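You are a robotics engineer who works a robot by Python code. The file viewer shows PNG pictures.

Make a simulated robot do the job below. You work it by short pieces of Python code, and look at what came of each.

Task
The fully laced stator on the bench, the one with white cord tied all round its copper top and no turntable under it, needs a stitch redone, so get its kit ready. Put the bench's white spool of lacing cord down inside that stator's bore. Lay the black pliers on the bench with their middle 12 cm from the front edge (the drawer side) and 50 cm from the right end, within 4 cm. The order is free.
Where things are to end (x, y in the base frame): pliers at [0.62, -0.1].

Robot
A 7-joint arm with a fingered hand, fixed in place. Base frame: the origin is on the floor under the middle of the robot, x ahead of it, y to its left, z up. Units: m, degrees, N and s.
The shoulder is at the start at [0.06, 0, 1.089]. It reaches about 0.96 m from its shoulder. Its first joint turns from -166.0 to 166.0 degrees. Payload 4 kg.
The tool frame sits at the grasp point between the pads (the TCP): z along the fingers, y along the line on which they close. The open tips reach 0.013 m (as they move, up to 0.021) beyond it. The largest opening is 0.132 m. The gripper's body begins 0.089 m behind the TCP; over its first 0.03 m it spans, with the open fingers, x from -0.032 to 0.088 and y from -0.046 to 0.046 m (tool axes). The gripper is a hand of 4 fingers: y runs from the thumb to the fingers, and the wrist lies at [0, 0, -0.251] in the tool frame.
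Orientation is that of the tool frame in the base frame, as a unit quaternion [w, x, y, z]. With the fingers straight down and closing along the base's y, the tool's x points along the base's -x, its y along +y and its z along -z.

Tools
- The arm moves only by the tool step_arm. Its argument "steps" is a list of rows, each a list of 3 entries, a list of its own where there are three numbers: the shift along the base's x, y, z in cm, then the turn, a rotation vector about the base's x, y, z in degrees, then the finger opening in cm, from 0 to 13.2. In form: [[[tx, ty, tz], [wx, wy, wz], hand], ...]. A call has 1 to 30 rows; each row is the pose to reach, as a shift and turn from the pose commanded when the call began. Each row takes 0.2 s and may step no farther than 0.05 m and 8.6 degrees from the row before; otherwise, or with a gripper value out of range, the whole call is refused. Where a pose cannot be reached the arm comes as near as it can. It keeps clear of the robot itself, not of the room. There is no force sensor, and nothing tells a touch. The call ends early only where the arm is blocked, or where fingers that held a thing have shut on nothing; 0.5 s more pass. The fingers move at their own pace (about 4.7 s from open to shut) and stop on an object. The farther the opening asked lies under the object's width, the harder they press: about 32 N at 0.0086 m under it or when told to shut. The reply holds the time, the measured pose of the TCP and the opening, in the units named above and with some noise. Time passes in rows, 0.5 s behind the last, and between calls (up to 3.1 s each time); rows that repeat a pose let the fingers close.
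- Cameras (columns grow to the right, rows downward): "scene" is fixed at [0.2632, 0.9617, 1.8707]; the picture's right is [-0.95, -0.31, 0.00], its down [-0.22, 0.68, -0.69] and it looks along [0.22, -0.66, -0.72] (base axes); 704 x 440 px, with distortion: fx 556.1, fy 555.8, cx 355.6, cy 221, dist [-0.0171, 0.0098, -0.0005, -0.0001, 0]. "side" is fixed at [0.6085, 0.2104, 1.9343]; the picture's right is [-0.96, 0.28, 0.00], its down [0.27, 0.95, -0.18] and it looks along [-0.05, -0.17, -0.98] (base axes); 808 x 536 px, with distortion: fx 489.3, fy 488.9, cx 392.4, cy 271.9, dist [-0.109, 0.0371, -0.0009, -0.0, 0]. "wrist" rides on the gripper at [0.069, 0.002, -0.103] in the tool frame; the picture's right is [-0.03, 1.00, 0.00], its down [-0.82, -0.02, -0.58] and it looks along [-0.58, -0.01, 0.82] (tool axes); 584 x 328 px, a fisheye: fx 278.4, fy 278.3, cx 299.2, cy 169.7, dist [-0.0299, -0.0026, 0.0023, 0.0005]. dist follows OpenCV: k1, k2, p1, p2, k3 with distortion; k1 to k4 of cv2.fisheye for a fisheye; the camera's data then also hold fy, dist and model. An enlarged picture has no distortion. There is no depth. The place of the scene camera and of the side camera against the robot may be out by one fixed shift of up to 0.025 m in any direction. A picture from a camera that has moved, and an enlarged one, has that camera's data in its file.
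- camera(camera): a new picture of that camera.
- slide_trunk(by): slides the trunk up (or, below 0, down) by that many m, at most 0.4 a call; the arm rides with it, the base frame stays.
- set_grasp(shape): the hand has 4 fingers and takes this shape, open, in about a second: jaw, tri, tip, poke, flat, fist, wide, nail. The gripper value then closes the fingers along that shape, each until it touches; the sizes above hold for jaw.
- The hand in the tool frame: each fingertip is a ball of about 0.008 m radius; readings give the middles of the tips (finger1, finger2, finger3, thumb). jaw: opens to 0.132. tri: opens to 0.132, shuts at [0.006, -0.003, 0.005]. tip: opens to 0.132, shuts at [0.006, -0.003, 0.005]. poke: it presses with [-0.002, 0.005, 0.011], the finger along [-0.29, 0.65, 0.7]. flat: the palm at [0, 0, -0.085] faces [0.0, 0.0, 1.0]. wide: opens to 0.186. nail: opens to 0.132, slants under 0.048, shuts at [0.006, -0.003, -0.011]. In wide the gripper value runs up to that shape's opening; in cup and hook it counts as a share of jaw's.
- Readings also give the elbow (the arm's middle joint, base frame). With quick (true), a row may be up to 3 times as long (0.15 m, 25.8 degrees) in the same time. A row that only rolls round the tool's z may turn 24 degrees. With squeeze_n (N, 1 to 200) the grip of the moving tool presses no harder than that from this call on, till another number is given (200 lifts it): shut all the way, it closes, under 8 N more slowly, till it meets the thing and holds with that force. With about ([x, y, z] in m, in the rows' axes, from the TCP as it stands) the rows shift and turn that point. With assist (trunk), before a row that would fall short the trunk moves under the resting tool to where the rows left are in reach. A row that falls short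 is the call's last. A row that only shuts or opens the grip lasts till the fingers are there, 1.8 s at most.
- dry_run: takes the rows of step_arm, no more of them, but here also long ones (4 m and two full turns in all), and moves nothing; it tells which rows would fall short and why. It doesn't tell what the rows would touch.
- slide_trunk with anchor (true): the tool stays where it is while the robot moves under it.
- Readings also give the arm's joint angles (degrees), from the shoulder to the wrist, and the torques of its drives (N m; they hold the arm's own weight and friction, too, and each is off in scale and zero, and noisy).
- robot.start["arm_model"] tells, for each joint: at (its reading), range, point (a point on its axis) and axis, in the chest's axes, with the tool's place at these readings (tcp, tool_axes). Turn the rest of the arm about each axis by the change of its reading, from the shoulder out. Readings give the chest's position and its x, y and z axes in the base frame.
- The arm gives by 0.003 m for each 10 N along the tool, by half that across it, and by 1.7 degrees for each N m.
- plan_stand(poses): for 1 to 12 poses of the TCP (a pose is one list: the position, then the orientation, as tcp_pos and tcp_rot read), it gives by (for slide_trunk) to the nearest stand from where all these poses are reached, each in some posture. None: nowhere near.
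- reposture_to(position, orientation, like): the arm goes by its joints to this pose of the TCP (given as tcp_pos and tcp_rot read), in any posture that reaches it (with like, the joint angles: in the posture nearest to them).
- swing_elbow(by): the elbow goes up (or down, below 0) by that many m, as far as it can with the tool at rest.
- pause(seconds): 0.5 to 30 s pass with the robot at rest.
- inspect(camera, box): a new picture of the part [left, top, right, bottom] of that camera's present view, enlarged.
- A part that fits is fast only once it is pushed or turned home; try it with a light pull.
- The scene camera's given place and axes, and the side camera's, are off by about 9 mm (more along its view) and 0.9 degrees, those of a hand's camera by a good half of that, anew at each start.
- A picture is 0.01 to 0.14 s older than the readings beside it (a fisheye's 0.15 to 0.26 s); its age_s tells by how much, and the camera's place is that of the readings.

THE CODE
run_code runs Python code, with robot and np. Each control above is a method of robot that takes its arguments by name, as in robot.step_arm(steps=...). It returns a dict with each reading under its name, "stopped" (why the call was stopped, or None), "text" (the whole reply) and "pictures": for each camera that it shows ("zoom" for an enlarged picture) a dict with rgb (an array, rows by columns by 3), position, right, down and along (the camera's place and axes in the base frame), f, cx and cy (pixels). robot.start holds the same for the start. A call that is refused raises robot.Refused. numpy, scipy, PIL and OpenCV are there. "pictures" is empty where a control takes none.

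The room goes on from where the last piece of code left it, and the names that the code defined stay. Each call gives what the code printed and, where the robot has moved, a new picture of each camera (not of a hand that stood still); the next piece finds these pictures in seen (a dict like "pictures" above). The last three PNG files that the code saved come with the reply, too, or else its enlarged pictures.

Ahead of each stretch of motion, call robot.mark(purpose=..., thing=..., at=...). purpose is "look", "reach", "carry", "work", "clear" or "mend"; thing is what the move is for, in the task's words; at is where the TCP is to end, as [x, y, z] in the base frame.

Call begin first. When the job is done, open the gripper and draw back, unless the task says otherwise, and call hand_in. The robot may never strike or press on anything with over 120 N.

Request:
begin()

```text
The code runs in /workdir/runs/start0.
time_s: 0.0
tcp_pos: [0.4719, -0.1264, 1.2155]
tcp_rot: [0.0, 0.0, 1.0, 0.001]
width: 0.1319
shape: jaw
fingertips: [[0.0183, 0.0738, 0.005], [-0.018, 0.0734, 0.0048], [-0.0178, -0.0736, 0.0045], [0.0184, -0.0739, 0.0051]]
joint angles: [19.2, 9.7, 2.6, 83.3, -0.4, 87.0, -106.6]
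joint torques: [-0.01, -8.32, -0.23, -6.32, -0.07, 0.12, -0.07]
elbow: [0.1515, -0.0328, 1.4453]
trunk travel left (down, up): [-0.534, 0.056]
chest position: [-0.0001, 0.0001, 1.0892]
chest axes: [[1.0, -0.0002, -0.0002], [0.0002, 1.0, 0.0], [0.0002, 0.0, 1.0]]
at 0 s; pictures: scene, wrist, side
```

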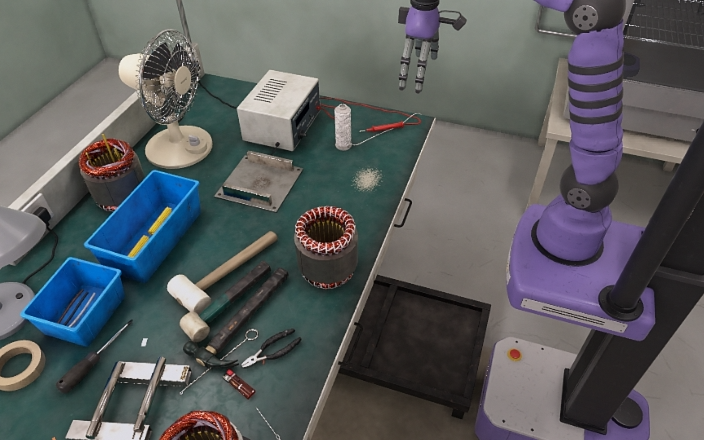

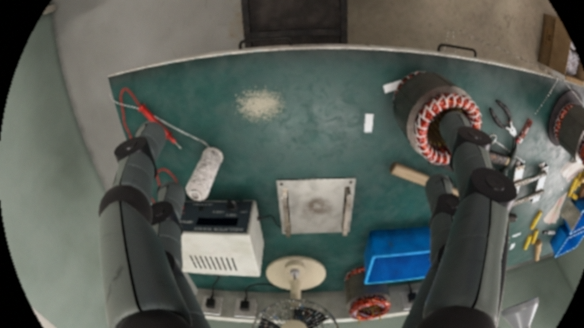

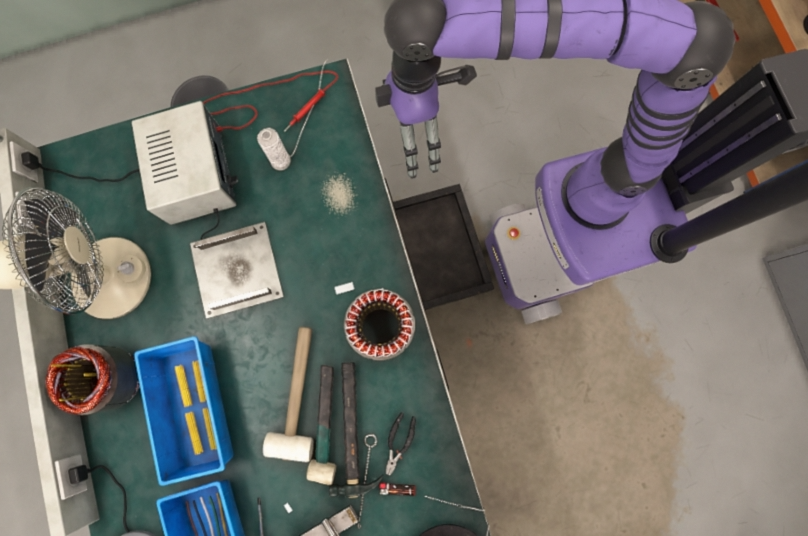

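```python
print(robot.start.keys())
for k,v in robot.start.items():
    if k not in('pictures',): print(k, v)
for c,p in robot.start['pictures'].items():
    print(c,{k:v for k,v in p.items() if k!='rgb'})
from PIL import Image
r=robot.inspect(camera='side',box=[230,40,380,190]); z1=r['pictures']['zoom']; print({k:v for k,v in z1.items() if k!='rgb'}, z1['rgb'].shape)
r=robot.inspect(camera='side',box=[320,265,440,385]); z2=r['pictures']['zoom']
r=robot.inspect(camera='side',box=[340,390,460,510]); z3=r['pictures']['zoom']
```

```text
dict_keys(['stopped', 'text', 'time_s', 'tcp_pos', 'tcp_rot', 'width', 'shape', 'fingertips', 'joint angles', 'joint torques', 'elbow', 'trunk travel left (down, up)', 'chest position', 'chest axes', 'pictures', 'arm_model'])
stopped None
text time_s: 0.0
tcp_pos: [0.4719, -0.1264, 1.2155]
tcp_rot: [0.0, 0.0, 1.0, 0.001]
width: 0.1319
shape: jaw
fingertips: [[0.0183, 0.0738, 0.005], [-0.018, 0.0734, 0.0048], [-0.0178, -0.0736, 0.0045], [0.0184, -0.0739, 0.0051]]
joint angles: [19.2, 9.7, 2.6, 83.3, -0.4, 87.0, -106.6]
joint torques: [-0.01, -8.32, -0.23, -6.32, -0.07, 0.12, -0.07]
elbow: [0.1515, -0.0328, 1.4453]
trunk travel left (down, up): [-0.534, 0.056]
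chest position: [-0.0001, 0.0001, 1.0892]
chest axes: [[1.0, -0.0002, -0.0002], [0.0002, 1.0, 0.0], [0.0002, 0.0, 1.0]]
time_s 0.0
tcp_pos [0.4719, -0.1264, 1.2155]
tcp_rot [0.0, 0.0, 1.0, 0.001]
width 0.1319
shape jaw
fingertips [[0.0183, 0.0738, 0.005], [-0.018, 0.0734, 0.0048], [-0.0178, -0.0736, 0.0045], [0.0184, -0.0739, 0.0051]]
joint angles [19.2, 9.7, 2.6, 83.3, -0.4, 87.0, -106.6]
joint torques [-0.01, -8.32, -0.23, -6.32, -0.07, 0.12, -0.07]
elbow [0.1515, -0.0328, 1.4453]
trunk travel left (down, up) [-0.534, 0.056]
chest position [-0.0001, 0.0001, 1.0892]
chest axes [[1.0, -0.0002, -0.0002], [0.0002, 1.0, 0.0], [0.0002, 0.0, 1.0]]
arm_model {'at': [19.17, 9.66, 2.55, 83.31, -0.43, 87.04, -106.63], 'range': [[-164.0, 164.0], [-84.0, 118.0], [-147.0, 147.0], [2.0, 147.0], [-164.0, 164.0], [-115.0, 115.0], [-172.0, 172.0]], 'point': [[0.0599, 0.0, -0.1654], [0.0598, 0.0, 0.0002], [0.0774, -0.0061, 0.1095], [0.1538, -0.031, 0.3583], [0.2568, -0.062, 0.3903], [0.4718, -0.1262, 0.3787], [0.4718, -0.1262, 0.3087]], 'axis': [[0.0002, 0.0, -1.0], [0.3284, 0.9445, 0.0001], [0.1584, -0.0551, 0.9858], [0.2866, 0.958, 0.0075], [0.9569, -0.2859, -0.0515], [0.2862, 0.9582, 0.0], [0.0002, 0.0, -1.0]], 'slides': [False, False, False, False, False, False, False], 'tcp': [0.4718, -0.1262, 0.1274], 'tool_axes': [[-1.0, 0.0001, -0.0002], [0.0001, 1.0, 0.0], [0.0002, 0.0, -1.0]]}
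scene {'position': array([0.2632, 0.9617, 1.8707]), 'right': array([-0.9505, -0.3107,  0.    ]), 'down': array([-0.2239,  0.6849, -0.6934]), 'along': array([ 0.2155, -0.6591, -0.7205]), 'f': 556.1, 'cx': 355.6, 'cy': 221.0, 'fy': 555.8, 'dist': array([-0.0171,  0.0098, -0.0005, -0.0001,  0.    ]), 'model': 'radial', 'age_s': 0.034}
wrist {'position': array([ 0.4025, -0.1228,  1.3198]), 'right': array([ 2.610e-02,  9.997e-01, -6.000e-04]), 'down': array([ 0.8159, -0.021 ,  0.5778]), 'along': array([ 0.5776, -0.0156, -0.8162]), 'f': 278.4, 'cx': 299.2, 'cy': 169.7, 'fy': 278.3, 'dist': array([-0.0299, -0.0026,  0.0023,  0.0005]), 'model': 'fisheye', 'age_s': 0.192}
side {'position': array([0.6085, 0.2104, 1.9343]), 'right': array([-0.9612,  0.276 ,  0.    ]), 'down': array([ 0.2716,  0.9458, -0.1782]), 'along': array([-0.0492, -0.1713, -0.984 ]), 'f': 489.3, 'cx': 392.4, 'cy': 271.9, 'fy': 488.9, 'dist': array([-0.109 ,  0.0371, -0.0009, -0.    ,  0.    ]), 'model': 'radial', 'age_s': 0.016}
{'position': array([0.6085, 0.2104, 1.9343]), 'right': array([-0.9612,  0.276 ,  0.    ]), 'down': array([ 0.2716,  0.9458, -0.1782]), 'along': array([-0.0492, -0.1713, -0.984 ]), 'f': 1670.7, 'cx': 711.9, 'cy': 819.4, 'age_s': 0.016} (539, 808, 3)
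at 0 s; pictures: 002_zoom.png, 003_zoom.png, 004_zoom.png
```

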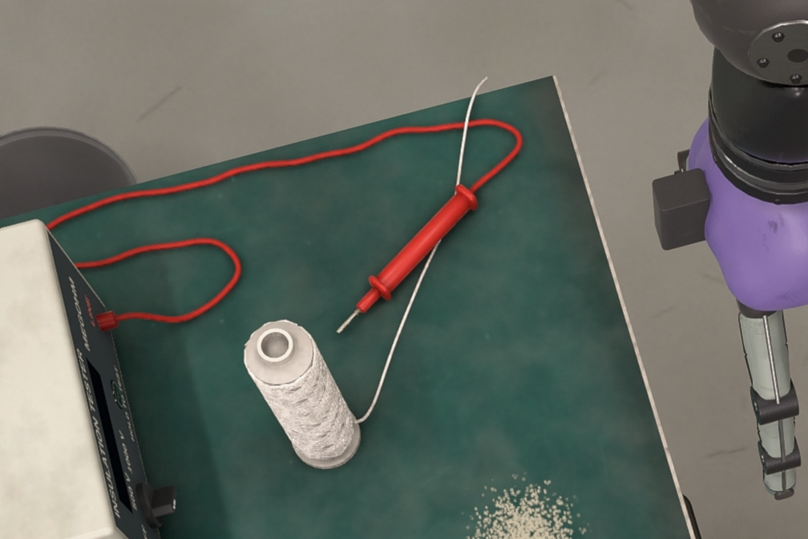

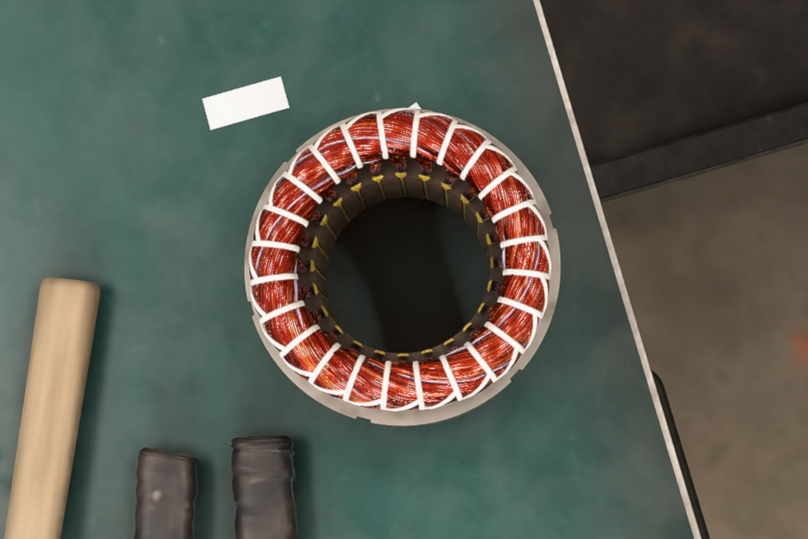

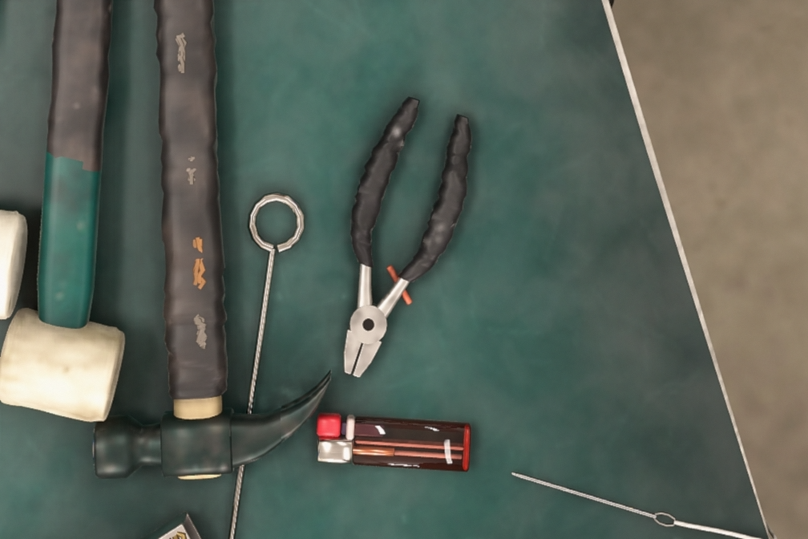

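```python
s1=robot.inspect(camera='scene',box=[310,85,440,175])['pictures']['zoom']
s2=robot.inspect(camera='scene',box=[265,195,395,300])['pictures']['zoom']
s3=robot.inspect(camera='scene',box=[205,310,325,400])['pictures']['zoom']
for z in (z1,z2,z3,s1,s2,s3): print({k:v for k,v in z.items() if k in('f','cx','cy')}, z['rgb'].shape)
```

```text
{'f': 1670.7, 'cx': 711.9, 'cy': 819.4} (539, 808, 3)
{'f': 2177.6, 'cx': 459.7, 'cy': 30.5} (539, 808, 3)
{'f': 2088.6, 'cx': 370.3, 'cy': -508.2} (539, 808, 3)
{'f': 2721.7, 'cx': 256.7, 'cy': 666.7} (442, 704, 3)
{'f': 2336.6, 'cx': 459.6, 'cy': 109.1} (442, 704, 3)
{'f': 2711.9, 'cx': 794.9, 'cy': -434.5} (442, 704, 3)
at 0 s; pictures: 005_zoom.png, 006_zoom.png, 007_zoom.png
```

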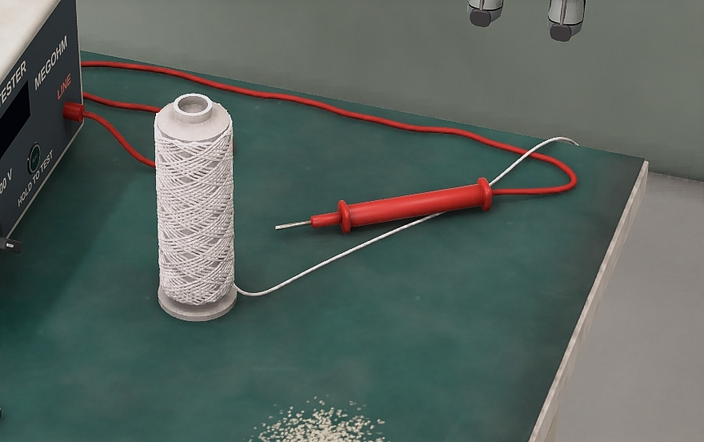

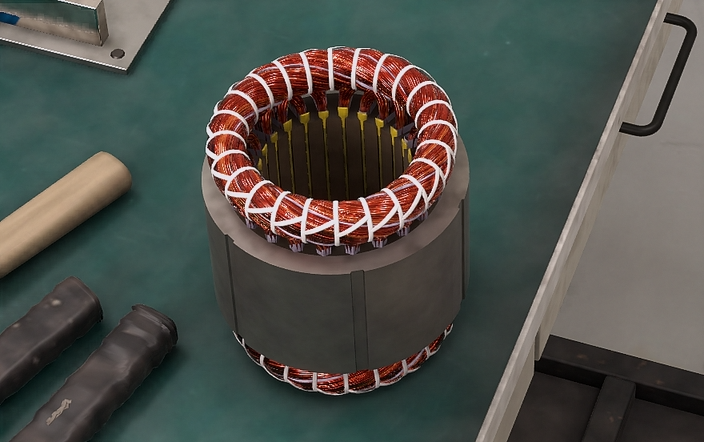

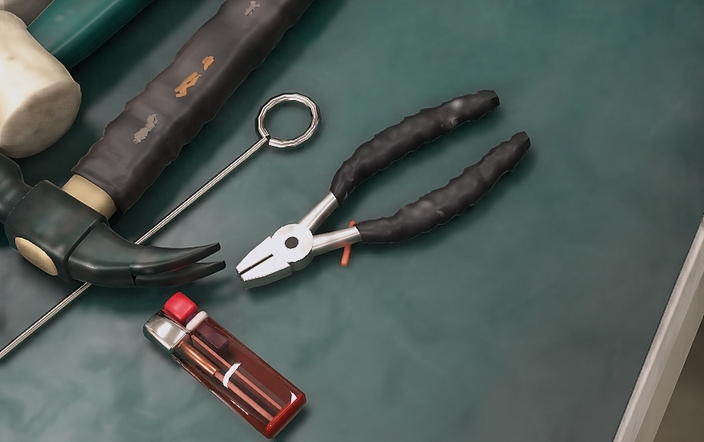

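```python
import cv2
def ray(p,u,v):
    if 'model' in p and p.get('dist') is not None:
        K=np.array([[p['f'],0,p['cx']],[0,p.get('fy',p['f']),p['cy']],[0,0,1.]])
        pt=np.array([[[u,v]]],float)
        if p['model']=='fisheye': x,y=cv2.fisheye.undistortPoints(pt,K,np.array(p['dist'],float))[0,0]
        else: x,y=cv2.undistortPoints(pt,K,np.array(p['dist'],float))[0,0]
    else:
        x=(u-p['cx'])/p['f']; y=(v-p['cy'])/p['f']
    d=np.array(p['along'])+x*np.array(p['right'])+y*np.array(p['down'])
    return np.array(p['position'],float), d/np.linalg.norm(d)
def tri(*obs):
    A=np.zeros((3,3));b=np.zeros(3);R=[]
    for p,u,v in obs:
        o,d=ray(p,u,v);M=np.eye(3)-np.outer(d,d);A+=M;b+=M@o;R.append((o,M))
    X=np.linalg.solve(A,b)
    return X.round(4),[round(float(np.linalg.norm(M@(X-o))),4) for o,M in R]
def onz(p,u,v,z):
    o,d=ray(p,u,v);return (o+d*(z-o[2])/d[2]).round(4)
print('corner',tri((z1,553,76),(s1,645,159)))
print('spool top',tri((z1,275,344),(s1,193,103)))
print('probe tip',tri((z1,338,332),(s1,276,228)))
print('plier pivot',tri((z3,368,324),(s3,291,242)))
print('plier h1',tri((z3,413,99),(s3,497,98)))
print('plier h2',tri((z3,463,116),(s3,526,137)))
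print('ring',tri((z3,276,222),(s3,288,120)))
print('stator top',tri((z2,399,260),(s2,332,140)))
w1=robot.inspect(camera='wrist',box=[90,60,300,210])['pictures']['zoom']
w2=robot.inspect(camera='wrist',box=[350,50,560,190])['pictures']['zoom']
z4=robot.inspect(camera='side',box=[370,90,470,190])['pictures']['zoom']
for z in (w1,w2,z4): print({k:v for k,v in z.items() if k!='rgb'}, z['rgb'].shape)
```

```text
corner (array([ 0.499 , -0.5996,  0.7558]), [0.0078, 0.0078])
spool top (array([ 0.74  , -0.3533,  0.9127]), [0.0058, 0.0058])
probe tip (array([ 0.7107, -0.4273,  0.7722]), [0.0066, 0.0066])
plier pivot (array([0.6743, 0.4353, 0.7783]), [0.0, 0.0])
plier h1 (array([0.6186, 0.3326, 0.771 ]), [0.0013, 0.0013])
plier h2 (array([0.5962, 0.3487, 0.7727]), [0.0004, 0.0004])
ring (array([0.7071, 0.3736, 0.7702]), [0.0006, 0.0006])
stator top (array([0.6132, 0.1286, 0.9096]), [0.0018, 0.0018])
{'position': array([ 0.4025, -0.1228,  1.3198]), 'right': array([ 2.610e-02,  9.997e-01, -6.000e-04]), 'down': array([ 0.8159, -0.021 ,  0.5778]), 'along': array([ 0.5776, -0.0156, -0.8162]), 'f': 556.7, 'cx': 582.2, 'cy': 392.5, 'age_s': 0.192} (584, 584, 3)
{'position': array([ 0.4025, -0.1228,  1.3198]), 'right': array([ 2.610e-02,  9.997e-01, -6.000e-04]), 'down': array([ 0.8159, -0.021 ,  0.5778]), 'along': array([ 0.5776, -0.0156, -0.8162]), 'f': 400.0, 'cx': -74.2, 'cy': 420.4, 'age_s': 0.192} (584, 584, 3)
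{'position': array([0.6085, 0.2104, 1.9343]), 'right': array([-0.9612,  0.276 ,  0.    ]), 'down': array([ 0.2716,  0.9458, -0.1782]), 'along': array([-0.0492, -0.1713, -0.984 ]), 'f': 2562.5, 'cx': 256.8, 'cy': 969.2, 'age_s': 0.016} (539, 808, 3)
at 0 s; pictures: 008_zoom.png, 009_zoom.png, 010_zoom.png
```

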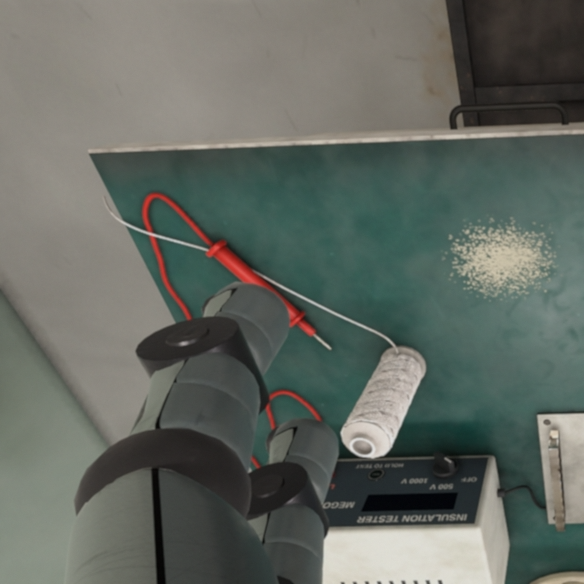

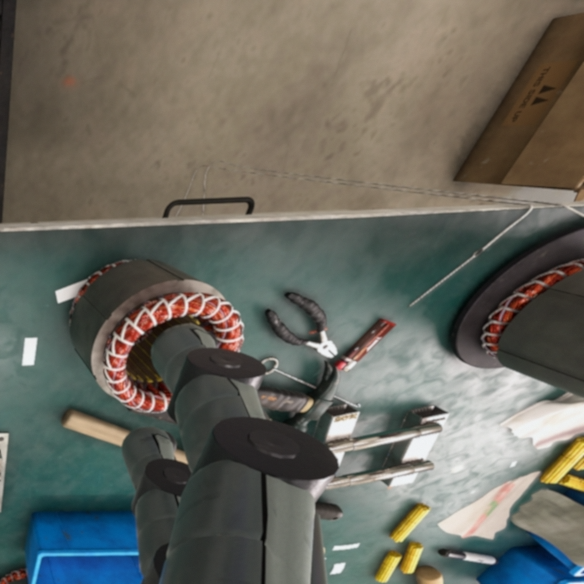

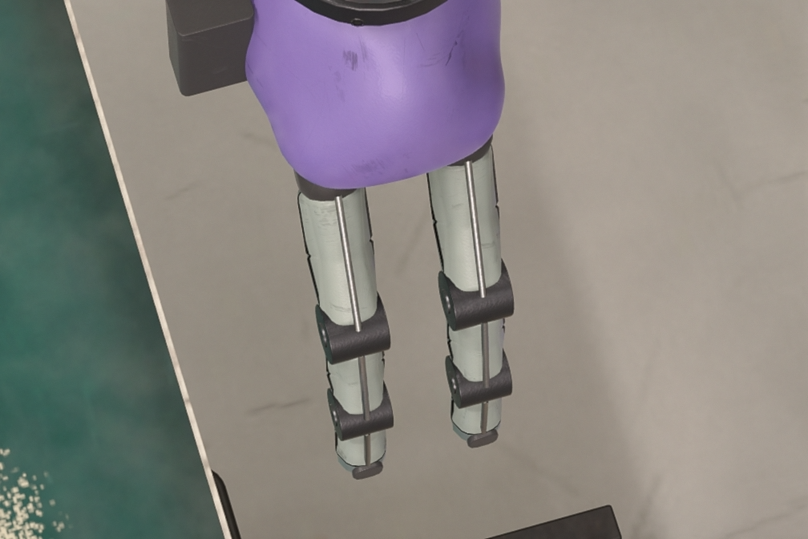

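```python
z5=robot.inspect(camera='side',box=[170,210,310,330])['pictures']['zoom']
s5=robot.inspect(camera='scene',box=[205,140,315,220])['pictures']['zoom']
w5=robot.inspect(camera='wrist',box=[265,100,385,245])['pictures']['zoom']
```

```text
at 0 s; pictures: 011_zoom.png, 012_zoom.png, 013_zoom.png
```

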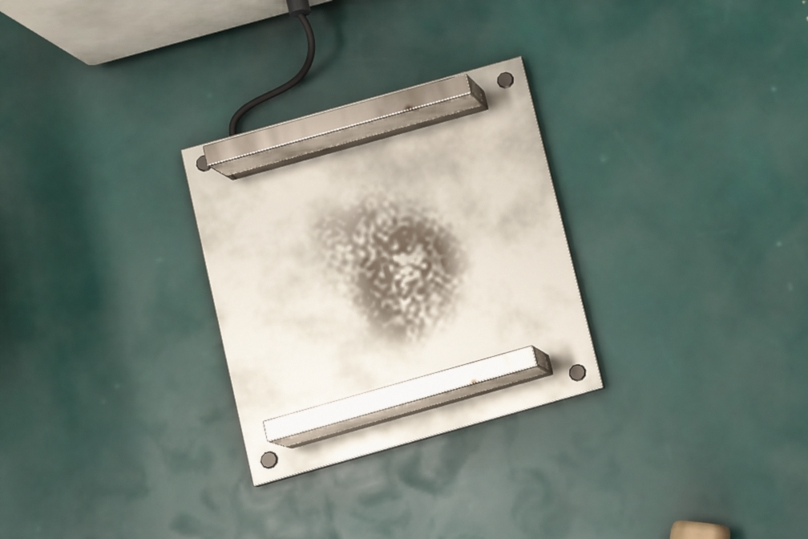

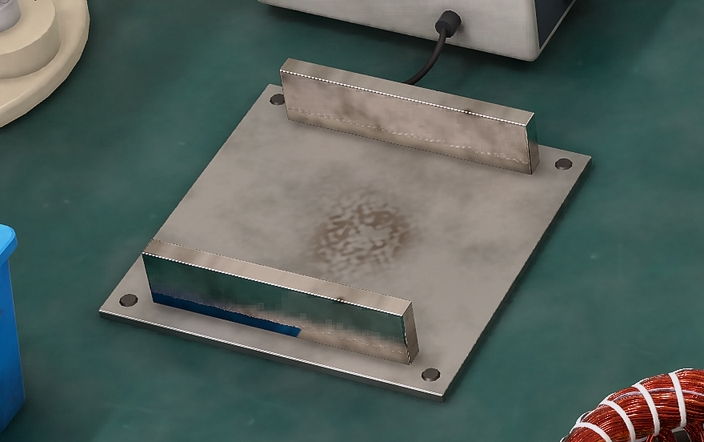

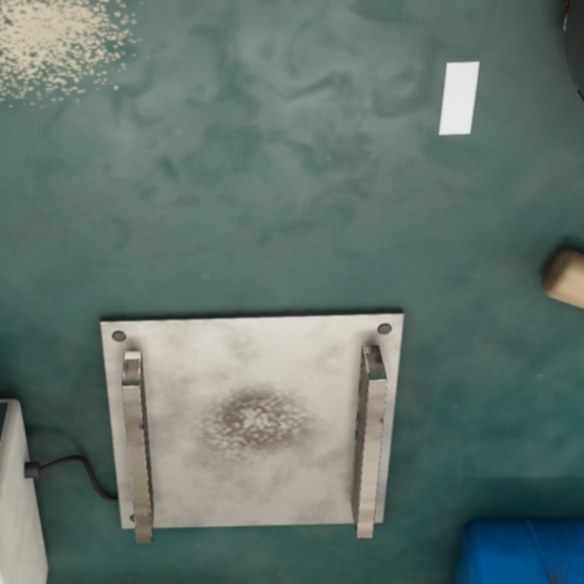

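```python
s4=robot.inspect(camera='scene',box=[370,10,480,105])['pictures']['zoom']
w3=robot.inspect(camera='wrist',box=[475,85,545,155])['pictures']['zoom']
w6=robot.inspect(camera='wrist',box=[165,130,245,210])['pictures']['zoom']
```

```text
at 0 s; pictures: 014_zoom.png, 015_zoom.png, 016_zoom.png
```

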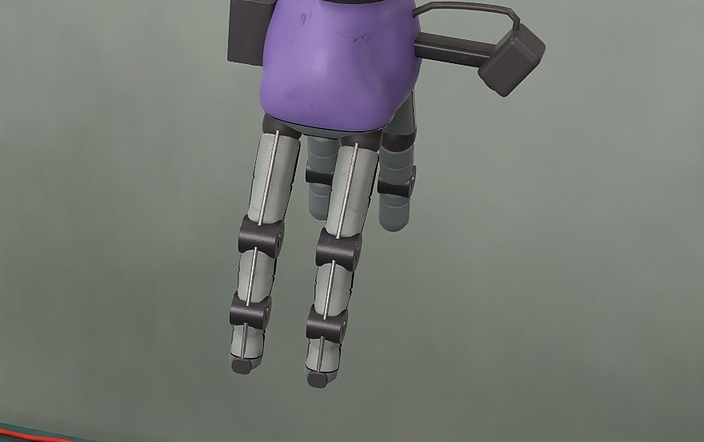

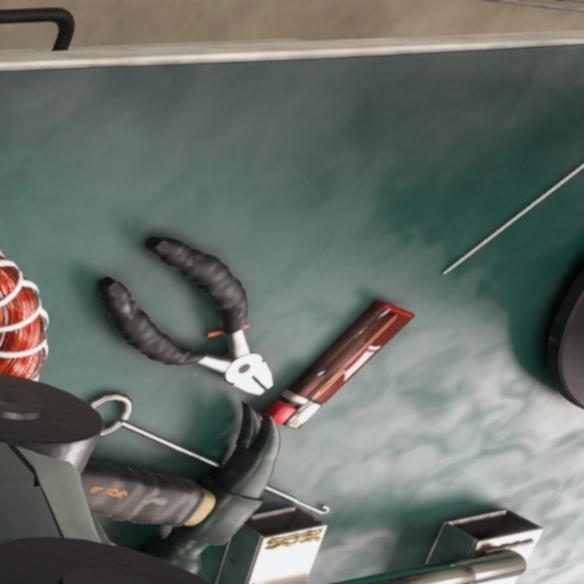

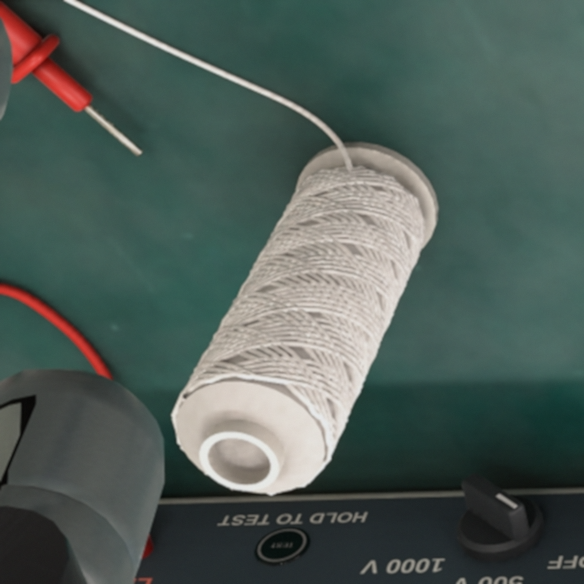

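```python
from scipy.optimize import least_squares
from scipy.spatial.transform import Rotation as Rot
def q2R(q): return Rot.from_quat([q[1],q[2],q[3],q[0]]).as_matrix()
R0=q2R(robot.start['tcp_rot']); P0=np.array(robot.start['tcp_pos'])
for z in (w1,w2,w3,w5,w6): z['cam']='wrist'; z['Rt']=R0
for z in (z1,z2,z3,z4,z5): z['cam']='side'
for z in (s1,s2,s3,s4,s5): z['cam']='scene'
CI={'side':0,'scene':1,'wrist':2}
def corr(p,c):
    i=CI[p['cam']]; t=c[6*i:6*i+3]; w=c[6*i+3:6*i+6]
    if p['cam']=='wrist': t=p['Rt']@t; w=p['Rt']@w
    R=Rot.from_rotvec(w).as_matrix(); q=dict(p)
    q['position']=np.array(p['position'])+t
    for k in('right','down','along'): q[k]=R@np.array(p[k])
    return q
def proj(p,X):
    d=np.array(X)-p['position']; x=d@p['right']/(d@p['along']); y=d@p['down']/(d@p['along'])
    if p.get('model')=='fisheye':
        r=np.hypot(x,y); th=np.arctan(r); k=p['dist']; s=th*(1+k[0]*th**2+k[1]*th**4+k[2]*th**6+k[3]*th**8)/max(r,1e-9); x*=s;y*=s
    elif p.get('model')=='radial':
        k=p['dist']; r2=x*x+y*y; s=1+k[0]*r2+k[1]*r2*r2
        x,y=x*s+2*k[2]*x*y+k[3]*(r2+2*x*x), y*s+k[2]*(r2+2*y*y)+2*k[3]*x*y
    return np.array([p['cx']+p['f']*x,p['cy']+p.get('fy',p['f'])*y])
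OBS={
'corner':[(z1,553,76),(s1,644,159),(w1,89,153)],
'spooltop':[(z1,275,344),(s1,193,103),(w6,239,459)],
'probetip':[(z1,338,332),(s1,276,228),(w6,140,153)],
'pivot':[(z3,368,324),(s3,291,242),(w3,244,368)],
'ring':[(z3,276,222),(s3,288,120),(w3,105,414)],
'hole1':[(z5,505,80),(s5,563,163),(w5,119,336)],
'hole2':[(z5,577,372),(s5,430,374),(w5,385,329)],
'hole3':[(z5,268,460),(s5,128,300)],
'pc1':[(z5,521,57),(s5,591,156),(w5,101,322)],
'pc2':[(z5,603,386),(s5,443,396),(w5,403,314)],
'pc3':[(z5,254,485),(s5,99,311),(w5,383,523)],
'pc4':[(z5,181,151),(s5,269,85),(w5,121,528)],
'lab1':[(z2,202,98),(w5,439,135)],
'lab2':[(z2,281,77),(w5,447,62)],
'lab3':[(z2,289,107),(w5,480,61)],
'lab4':[(z2,210,130),(w5,470,134)],
'needle':[(z3,513,474),(w3,444,273)],
'scrap':[(z3,409,303),(s3,344,265),(w3,249,326)],
'f1':[(z4,475,420),(s4,322,368)],
'f2':[(z4,360,451),(s4,246,356)],
'th':[(s4,393,216)],
}
tips=[P0+R0@np.array(t) for t in robot.start['fingertips']]
KNOWN={'f1':(tips[0],.002),'f2':(tips[1],.002),'th':(tips[3],.002)}
ONTAB={'corner':0,'lab1':0.0003,'lab2':0.0003,'lab3':0.0003,'lab4':0.0003,'needle':0.001,'scrap':0.0015,'ring':0.002}
def solve(OBS,verbose=True):
    names=list(OBS)
    X0=[tri(*OBS[n])[0] if len(OBS[n])>1 else KNOWN[n][0] for n in names]
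    def res(v):
        c=v[:18]; zt=v[18]; sh=v[19:22]; X=dict(zip(names,v[22:].reshape(-1,3))); r=[]
        cache={}
        for n in names:
            for p,u,w in OBS[n]:
                if id(p) not in cache: cache[id(p)]=corr(p,c)
                r+=list((proj(cache[id(p)],X[n])-[u,w])/1.5)
        for n,(k,s) in KNOWN.items(): r+=list((X[n]-k)/s)
        for n,h in ONTAB.items(): r.append((X[n][2]-zt-h)/.001)
        pz=[X[n][2] for n in('pc1','pc2','pc3','pc4')]; r+=list((np.array(pz)-np.mean(pz))/.0005)
        r+=list((X['corner'][:2]-[.5,-.6])/.004)
        r+=list((c[0:3]-sh)/.007)+list((c[6:9]-sh)/.007)+list(sh/.012)+list(c[12:15]/.0035)
        r+=list(c[3:6]/.01)+list(c[9:12]/.01)+list(c[15:18]/.006)
        return np.array(r)
    s=least_squares(res,np.r_[np.zeros(18),.765,np.zeros(3),np.ravel(X0)],x_scale=.001)
    v=s.x; cov=np.linalg.inv(s.jac.T@s.jac); sd=np.sqrt(np.diag(cov))
    X=dict(zip(names,v[22:].reshape(-1,3)))
    if verbose:
        print('cost',s.cost,'ztab',v[18],sd[18]); print(v[:18].reshape(3,6).round(4))
        for i,n in enumerate(names): print(n,X[n].round(4),sd[22+3*i:25+3*i].round(4),[ (proj(corr(p,v[:18]),X[n])-[u,w]).round(1).tolist() for p,u,w in OBS[n]])
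    return v[:18],v[18],X
C,ZT,X=solve(OBS)
```

```text
cost 11.390364148511518 ztab 0.7632014195869579 0.003742258979152404
[[-0.0103  0.0152  0.0136 -0.0065 -0.0044 -0.0006]
 [-0.0192  0.0138  0.0043 -0.003  -0.0039  0.0133]
 [ 0.0005 -0.004   0.0012  0.0034  0.0059  0.0106]]
corner [ 0.4998 -0.5958  0.763 ] [0.0024 0.0035 0.0037] [[-0.5, -0.5], [0.2, -0.2], [0.4, -0.4]]
spooltop [ 0.7414 -0.3515  0.913 ] [0.0025 0.0027 0.0034] [[0.2, 0.6], [0.5, 0.8], [-0.4, 0.6]]
probetip [ 0.7128 -0.4264  0.7731] [0.0028 0.0032 0.0044] [[-0.3, -0.1], [-0.3, -0.5], [0.2, -0.4]]
pivot [0.6704 0.4461 0.7743] [0.0035 0.0044 0.0038] [[-0.3, 0.2], [0.7, 0.2], [-0.0, 0.6]]
ring [0.7041 0.3837 0.7656] [0.0034 0.0041 0.0038] [[0.0, -0.1], [0.5, 0.8], [-0.4, 0.8]]
hole1 [ 0.8296 -0.1889  0.7696] [0.0032 0.0026 0.0042] [[-0.0, -0.1], [0.2, 0.3], [-0.0, 0.5]]
hole2 [ 0.8297 -0.014   0.7692] [0.0032 0.0027 0.004 ] [[-0.0, 0.4], [0.3, -0.0], [-0.3, 0.2]]
hole3 [ 1.0051 -0.0141  0.7686] [0.0043 0.0032 0.0047] [[0.4, -0.4], [-0.6, -0.0]]
pc1 [ 0.818  -0.2002  0.7683] [0.003  0.0026 0.0041] [[-0.2, -0.3], [-0.3, 0.9], [-0.4, -0.2]]
pc2 [ 0.8177 -0.0027  0.7682] [0.0032 0.0026 0.0041] [[0.1, 0.1], [-0.4, -0.7], [0.2, -0.8]]
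pc3 [ 1.0157 -0.0024  0.7682] [0.0044 0.0031 0.0042] [[0.3, 0.6], [-0.3, -0.5], [-0.6, -0.6]]
pc4 [ 1.0161 -0.2002  0.7681] [0.0042 0.0031 0.0042] [[0.3, -0.6], [-0.1, -0.5], [1.0, 0.3]]
lab1 [0.6909 0.0086 0.7637] [0.0027 0.0024 0.0039] [[-0.4, 0.2], [-0.1, -0.5]]
lab2 [0.6459 0.0089 0.7633] [0.0025 0.0024 0.0039] [[-0.1, -0.5], [0.5, 0.1]]
lab3 [0.6459 0.0268 0.7635] [0.0026 0.0024 0.0038] [[0.3, 0.2], [-0.3, 0.2]]
lab4 [0.6912 0.0268 0.7635] [0.0027 0.0025 0.0039] [[-0.2, -0.1], [0.2, -0.2]]
needle [0.618  0.5412 0.764 ] [0.0037 0.0051 0.0038] [[-0.4, -0.3], [0.4, -0.1]]
scrap [0.6466 0.444  0.7647] [0.0034 0.0044 0.0038] [[0.4, 0.7], [-0.3, -0.6], [-0.4, -0.6]]
f1 [ 0.4535 -0.0526  1.2111] [0.0012 0.0014 0.0014] [[0.2, -0.3], [-0.5, 0.3]]
f2 [ 0.49   -0.053   1.2103] [0.0012 0.0014 0.0014] [[-0.1, 0.2], [0.2, -0.3]]
th [ 0.4541 -0.2003  1.2105] [0.0013 0.0018 0.0015] [[0.1, 0.1]]
at 0 s; pictures: none, as the robot has not moved
```

```python
cz=lambda p:corr(p,C)
from PIL import ImageDraw
def overlay(p,circles=(),pts=(),lines=(),name='o.png',scale=1,corrected=True):
    q=cz(p) if corrected else p
    im=Image.fromarray(p['rgb']).resize((p['rgb'].shape[1]*scale,p['rgb'].shape[0]*scale),Image.BICUBIC); d=ImageDraw.Draw(im)
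    for (x,y,z,r) in circles:
        a=np.linspace(0,2*np.pi,80); d.line([tuple(scale*proj(q,[x+r*np.cos(t),y+r*np.sin(t),z])) for t in a],fill=(0,255,255),width=1)
    for P in pts:
        u,v=scale*proj(q,P); d.ellipse([u-3,v-3,u+3,v+3],outline=(255,255,0))
    for L in lines: d.line([tuple(scale*proj(q,P)) for P in L],fill=(255,0,255))
    im.save(name)
print('stator top',tri((cz(z2),399,260),(cz(s2),332,140)))
for zz in (0.87,0.88,0.9):
    print(zz,[onz(cz(z2),u,v,zz)[:2] for u,v in [(244,268),(561,268),(403,426),(298,262),(502,262),(400,158),(400,361)]])
print('spool',[onz(cz(z1),u,v,.903)[:2] for u,v in [(245,358),(314,346)]],[onz(cz(s1),u,v,.768)[:2] for u,v in [(158,297),(237,295)]],[onz(cz(s1),u,v,.90)[:2] for u,v in [(155,122),(231,122)]])
pl={'h1end':(413,99),'h2end':(463,116),'tip':(353,375),'h1o':(352,215),'h1i':(378,215),'h2o':(466,190),'h2i':(440,190),'h1b':(364,264),'h2b':(408,276),'claw':(330,372),'lighter1':(320,413),'lighter2':(470,423),'ringR':(304,222)}
for k,(u,v) in pl.items(): print(k,onz(cz(z3),u,v,.77))
sx,sy=.6115,.1355
overlay(z2,[(sx,sy,.88,.075),(sx,sy,.88,.045),(sx,sy,.795,.045),(sx,sy,.90,.048)],name='a.png')
overlay(s2,[(sx,sy,.88,.075),(sx,sy,.795,.075),(sx,sy,.88,.045),(sx,sy,.915,.06)],name='b.png')
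px,py=X['spooltop'][:2]
overlay(s1,[(px,py,.913,.01),(px,py,.90,.022),(px,py,.768,.025),(px,py,.763,.025)],name='c.png')
```

```text
stator top (array([0.6096, 0.1369, 0.9104]), [0.0005, 0.0005])
0.87 [array([0.6842, 0.1158]), array([0.5338, 0.1592]), array([0.6296, 0.2114]), array([0.6577, 0.1204]), array([0.5609, 0.1483]), array([0.5953, 0.0846]), array([0.6225, 0.1809])]
0.88 [array([0.6834, 0.1169]), array([0.5344, 0.1598]), array([0.6293, 0.2116]), array([0.6572, 0.1214]), array([0.5613, 0.149 ]), array([0.5953, 0.0859]), array([0.6222, 0.1813])]
0.9 [array([0.6818, 0.1189]), array([0.5356, 0.161 ]), array([0.6287, 0.2118]), array([0.6561, 0.1233]), array([0.562 , 0.1504]), array([0.5954, 0.0885]), array([0.6218, 0.1821])]
spool [array([ 0.7645, -0.3534]), array([ 0.7179, -0.3489])] [array([ 0.7641, -0.3374]), array([ 0.7159, -0.3559])] [array([ 0.7643, -0.3435]), array([ 0.7197, -0.3585])]
h1end [0.6149 0.3421 0.77  ]
h2end [0.5913 0.3582 0.77  ]
tip [0.6852 0.4693 0.77  ]
h1o [0.6634 0.391  0.77  ]
h1i [0.6499 0.3948 0.77  ]
h2o [0.6007 0.3955 0.77  ]
h2i [0.6142 0.3917 0.77  ]
h1b [0.6641 0.4169 0.77  ]
h2b [0.6431 0.4293 0.77  ]
claw [0.6966 0.4645 0.77  ]
lighter1 [0.7073 0.4827 0.77  ]
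lighter2 [0.6323 0.5094 0.77  ]
ringR [0.6892 0.3873 0.77  ]
at 0 s; pictures: a.png, b.png, c.png
```

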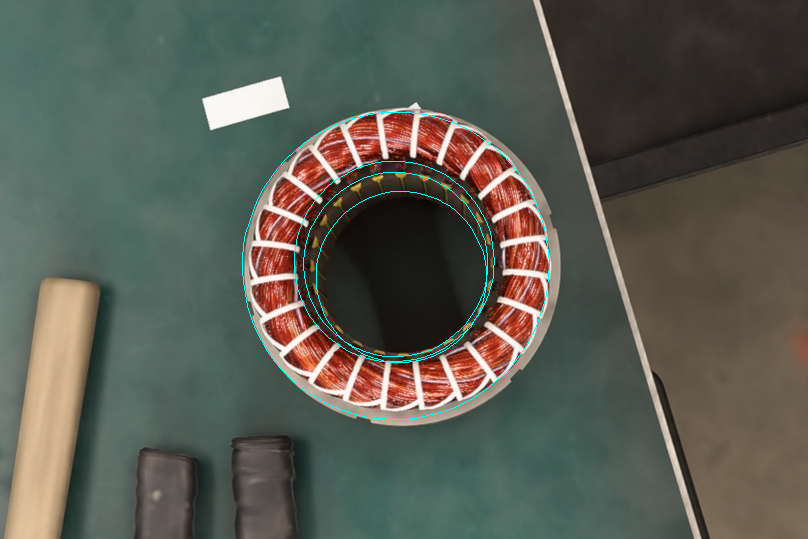

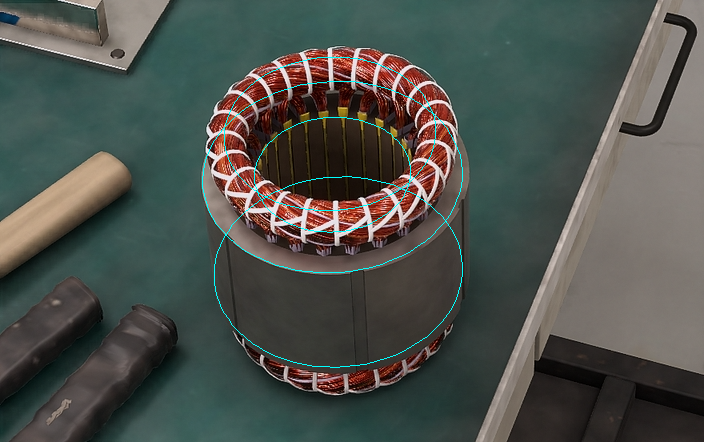

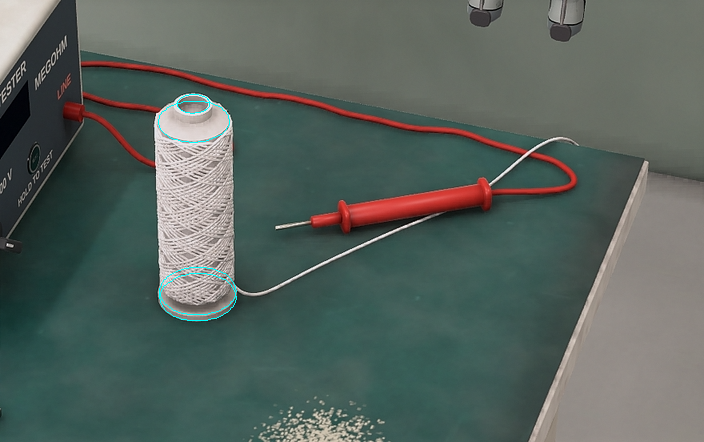

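```python
def R2q(R):
    q=Rot.from_matrix(R).as_quat(); return [q[3],q[0],q[1],q[2]]
RD=np.diag([-1.,1,-1])
def Rz(a): return Rot.from_euler('z',a,degrees=True).as_matrix()
def ori(yaw,tilt=0,roll=0):
    return Rz(yaw)@Rot.from_euler('y',-tilt,degrees=True).as_matrix()@Rot.from_euler('x',roll,degrees=True).as_matrix()@RD
cmdP=P0.copy(); cmdR=R0.copy()
def row(P,R,w): return [((np.array(P)-cmdP)*100).tolist(), Rot.from_matrix(R@cmdR.T).as_rotvec(degrees=True).tolist(), float(w)]
yawS=np.degrees(np.arctan2(py,px-.06)); print(yawS)
for t in (14,16,18,20,22,25):
    r=robot.dry_run(steps=[row([px,py,.96],ori(yawS,t),8),row([px,py,.89],ori(yawS,t),8)]); print(t,r['text'])
for t in (0,3,6):
    r=robot.dry_run(steps=[row([.6,.137,1.0],ori(20,t),8),row([.634,.395,.86],ori(55,t),8),row([.634,.395,.776],ori(55,t),8)]); print('pl',t,r['text'])
s6=robot.inspect(camera='scene',box=[315,95,375,155])['pictures']['zoom']; s6['cam']='scene'
overlay(s6,[(px,py,.913,.0105),(px,py,.90,.0235),(px,py,.763,.025)],name='c.png',scale=2)
```

```text
-27.288527400039364
14 would fall short: row 1, 2 (row 1: the arm is stretched; short by 0.02 m and 1.0 degrees; the last pose is in reach with the trunk moved by 0.05 m; with assist the robot looks for a place from which the rows are in reach)
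fingertips at the last pose, as now bent (base frame): [[0.761, -0.278, 0.881], [0.792, -0.294, 0.89], [0.724, -0.426, 0.89], [0.693, -0.41, 0.882]]
16 would fall short: row 1 (row 1: the arm is stretched; short by 0.004 m and 0.0 degrees; another posture of the arm reaches the last pose; with assist the robot looks for a place from which the rows are in reach)
fingertips at the last pose, as now bent (base frame): [[0.761, -0.278, 0.881], [0.792, -0.294, 0.891], [0.724, -0.426, 0.891], [0.693, -0.41, 0.881]]
18 every row is in reach
fingertips at the last pose, as now bent (base frame): [[0.762, -0.278, 0.88], [0.792, -0.294, 0.891], [0.724, -0.426, 0.892], [0.694, -0.41, 0.88]]
20 every row is in reach
fingertips at the last pose, as now bent (base frame): [[0.762, -0.279, 0.88], [0.792, -0.294, 0.892], [0.724, -0.426, 0.892], [0.694, -0.41, 0.88]]
22 every row is in reach
fingertips at the last pose, as now bent (base frame): [[0.762, -0.279, 0.879], [0.792, -0.294, 0.893], [0.724, -0.426, 0.893], [0.694, -0.41, 0.879]]
25 every row is in reach
fingertips at the last pose, as now bent (base frame): [[0.763, -0.279, 0.878], [0.792, -0.294, 0.894], [0.724, -0.426, 0.894], [0.695, -0.411, 0.879]]
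pl 0 every row is in reach
fingertips at the last pose, as now bent (base frame): [[0.563, 0.423, 0.771], [0.584, 0.452, 0.771], [0.705, 0.367, 0.772], [0.684, 0.338, 0.772]]
pl 3 every row is in reach
fingertips at the last pose, as now bent (base frame): [[0.563, 0.423, 0.77], [0.584, 0.453, 0.772], [0.705, 0.368, 0.773], [0.685, 0.338, 0.771]]
pl 6 every row is in reach
fingertips at the last pose, as now bent (base frame): [[0.564, 0.423, 0.77], [0.584, 0.453, 0.773], [0.705, 0.368, 0.774], [0.685, 0.338, 0.77]]
at 0 s; pictures: scene, wrist, side, c.png
```

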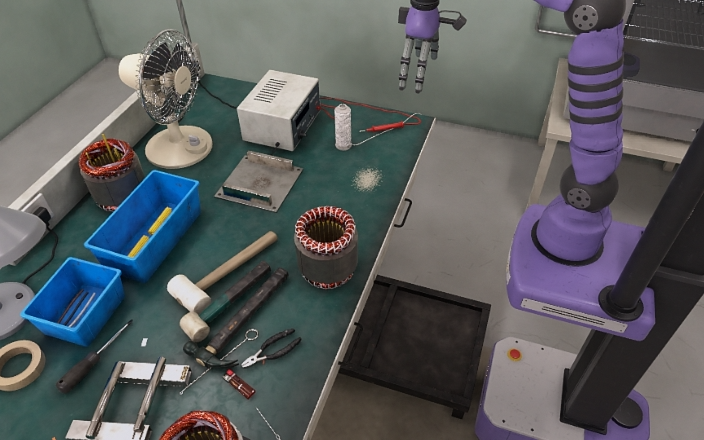

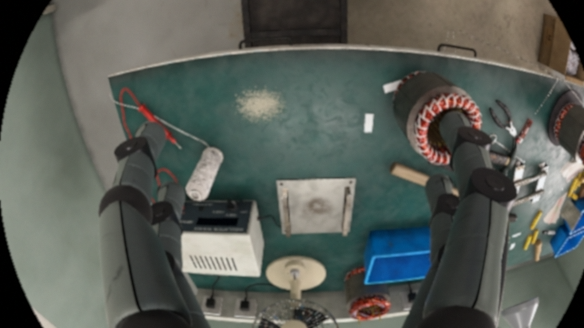

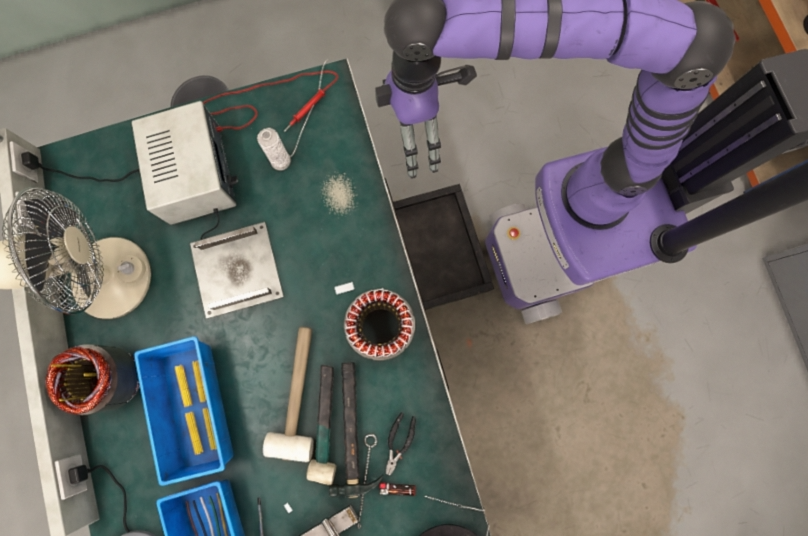

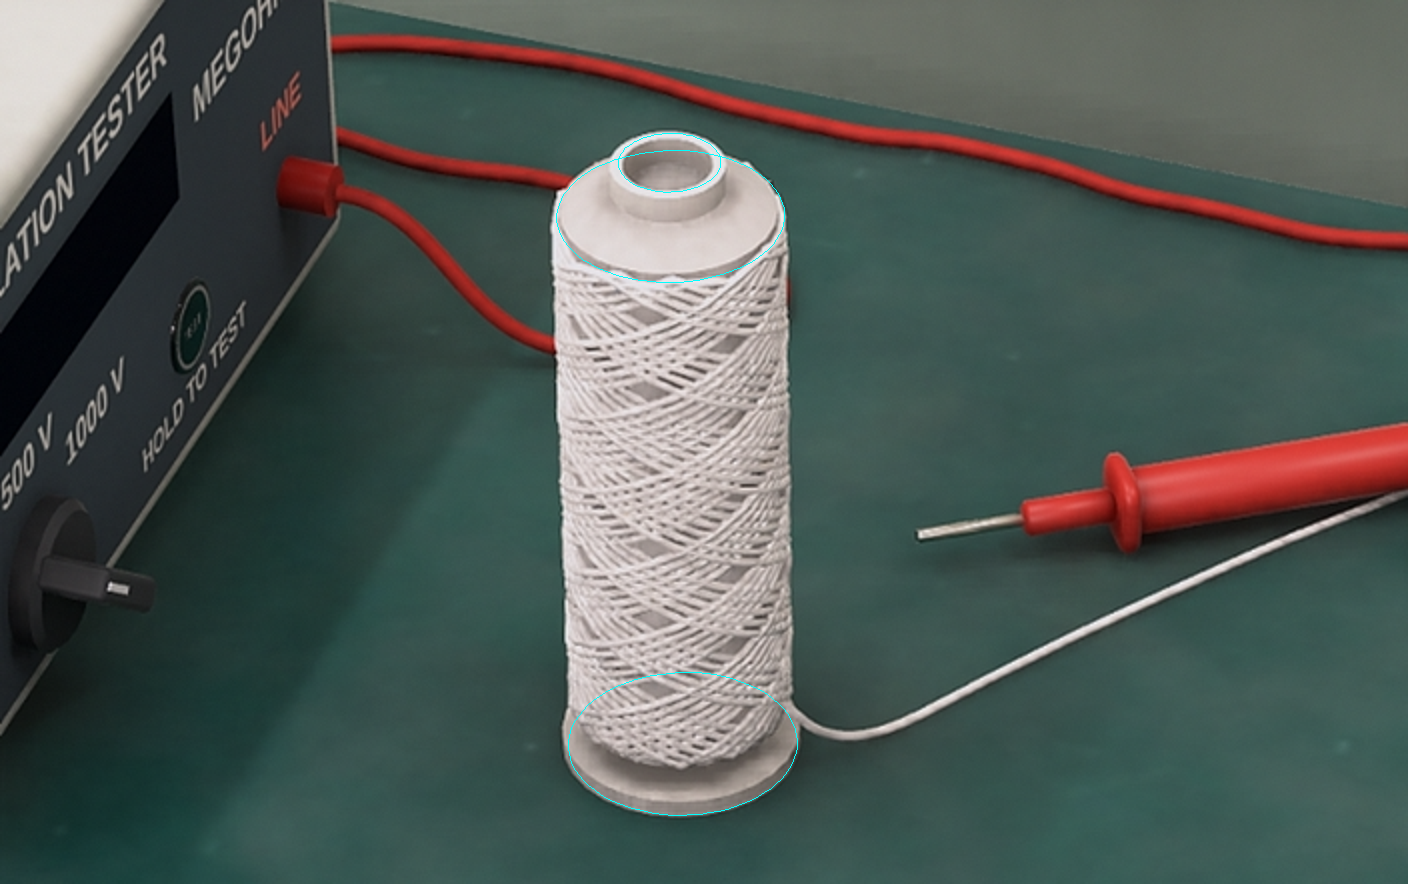

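```python
from scipy.spatial.transform import Slerp
cmdW=13.2
def bez(ctrl,n=400):
    ctrl=np.array(ctrl,float); t=np.linspace(0,1,n)[:,None,None]; P=np.repeat(ctrl[None],n,0)
    while P.shape[1]>1: P=P[:,:-1]*(1-t)+P[:,1:]*t
    return P[:,0]
def ease(n,a=.3,b=.3):
    t=np.linspace(0,1,1001); v=np.minimum(1,np.minimum(t/a if a else 1+0*t,(1-t)/b if b else 1+0*t))+.08
    s=np.r_[0,np.cumsum((v[1:]+v[:-1])/2)]; s/=s[-1]; return np.interp(np.arange(1,n+1)/n,t,s)
def along(curve,Ra,Rb,wa,wb,n,rs=(0,1),ws=(0,1),a=.3,b=.3):
    L=np.r_[0,np.cumsum(np.linalg.norm(np.diff(curve,axis=0),axis=1))]; L/=L[-1]
    sl=Slerp([0,1],Rot.from_matrix([Ra,Rb])); out=[]
    for s in ease(n,a,b):
        P=np.array([np.interp(s,L,curve[:,i]) for i in range(3)])
        fr=np.clip((s-rs[0])/(rs[1]-rs[0]),0,1); fw=np.clip((s-ws[0])/(ws[1]-ws[0]),0,1)
        out.append((P,sl(fr).as_matrix(),wa+(wb-wa)*fw))
    return out
def check(poses):
    Ps=[cmdP]+[p[0] for p in poses]; Rs=[cmdR]+[p[1] for p in poses]
    print(len(poses),'rows; max step',np.linalg.norm(np.diff(Ps,axis=0),axis=1).max().round(4),max(np.degrees(Rot.from_matrix(b@a.T).magnitude()) for a,b in zip(Rs,Rs[1:])).round(2))
    t=robot.dry_run(steps=[row(*p) for p in poses])['text']; print(t); return t.startswith('every')
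def go(poses,**kw):
    global cmdP,cmdR,cmdW,last
    last=robot.step_arm(steps=[row(*p) for p in poses],**kw)
    cmdP,cmdR,cmdW=np.array(poses[-1][0],float),poses[-1][1],poses[-1][2]
    print(last['text']); print('stopped',last['stopped'],'err',(np.array(last['tcp_pos'])-cmdP).round(4),Rot.from_matrix(q2R(last['tcp_rot'])@cmdR.T).as_rotvec(degrees=True).round(2))
    return last
RS=ori(yawS,18)
G=np.array([px,py,.886])-RS[:,2]*.005
pre=G-RS[:,2]*.075
poses=along(bez([cmdP,pre-RS[:,2]*.12,pre]),cmdR,RS,13.2,7.0,14)
if check(poses):
    robot.mark(purpose='reach',thing='white spool of lacing cord',at=G.round(4).tolist())
    go(poses)
```

```text
14 rows; max step 0.0418 3.23
every row is in reach
fingertips at the last pose, as now bent (base frame): [[0.74, -0.267, 0.952], [0.77, -0.283, 0.963], [0.702, -0.414, 0.964], [0.672, -0.399, 0.952]]
time_s: 3.3
tcp_pos: [0.7196, -0.3405, 0.9612]
tcp_rot: [0.15, 0.234, 0.96, -0.037]
width: 0.0583
shape: jaw
fingertips: [[0.0181, 0.0351, 0.0045], [-0.0176, 0.0347, 0.0053], [-0.0176, -0.0337, 0.0052], [0.018, -0.0393, 0.0048]]
joint angles: [26.0, 59.1, -3.3, 45.3, 3.3, 58.0, -91.2]
joint torques: [-0.44, -16.73, -0.77, -6.47, 0.01, -0.34, -0.1]
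elbow: [0.3606, -0.1507, 1.2453]
joints allow a turn about the tool's z of: [280.0, -90.0]
trunk travel left (down, up): [-0.534, 0.056]
chest position: [-0.0002, 0.0, 1.0892]
chest axes: [[1.0, -0.0002, -0.0001], [0.0002, 1.0, 0.0001], [0.0001, -0.0001, 1.0]]
stopped None err [ 0.0001 -0.0003 -0.0009] [ 0.06  0.22 -0.12]
at 3 s; pictures: scene, wrist, side
```

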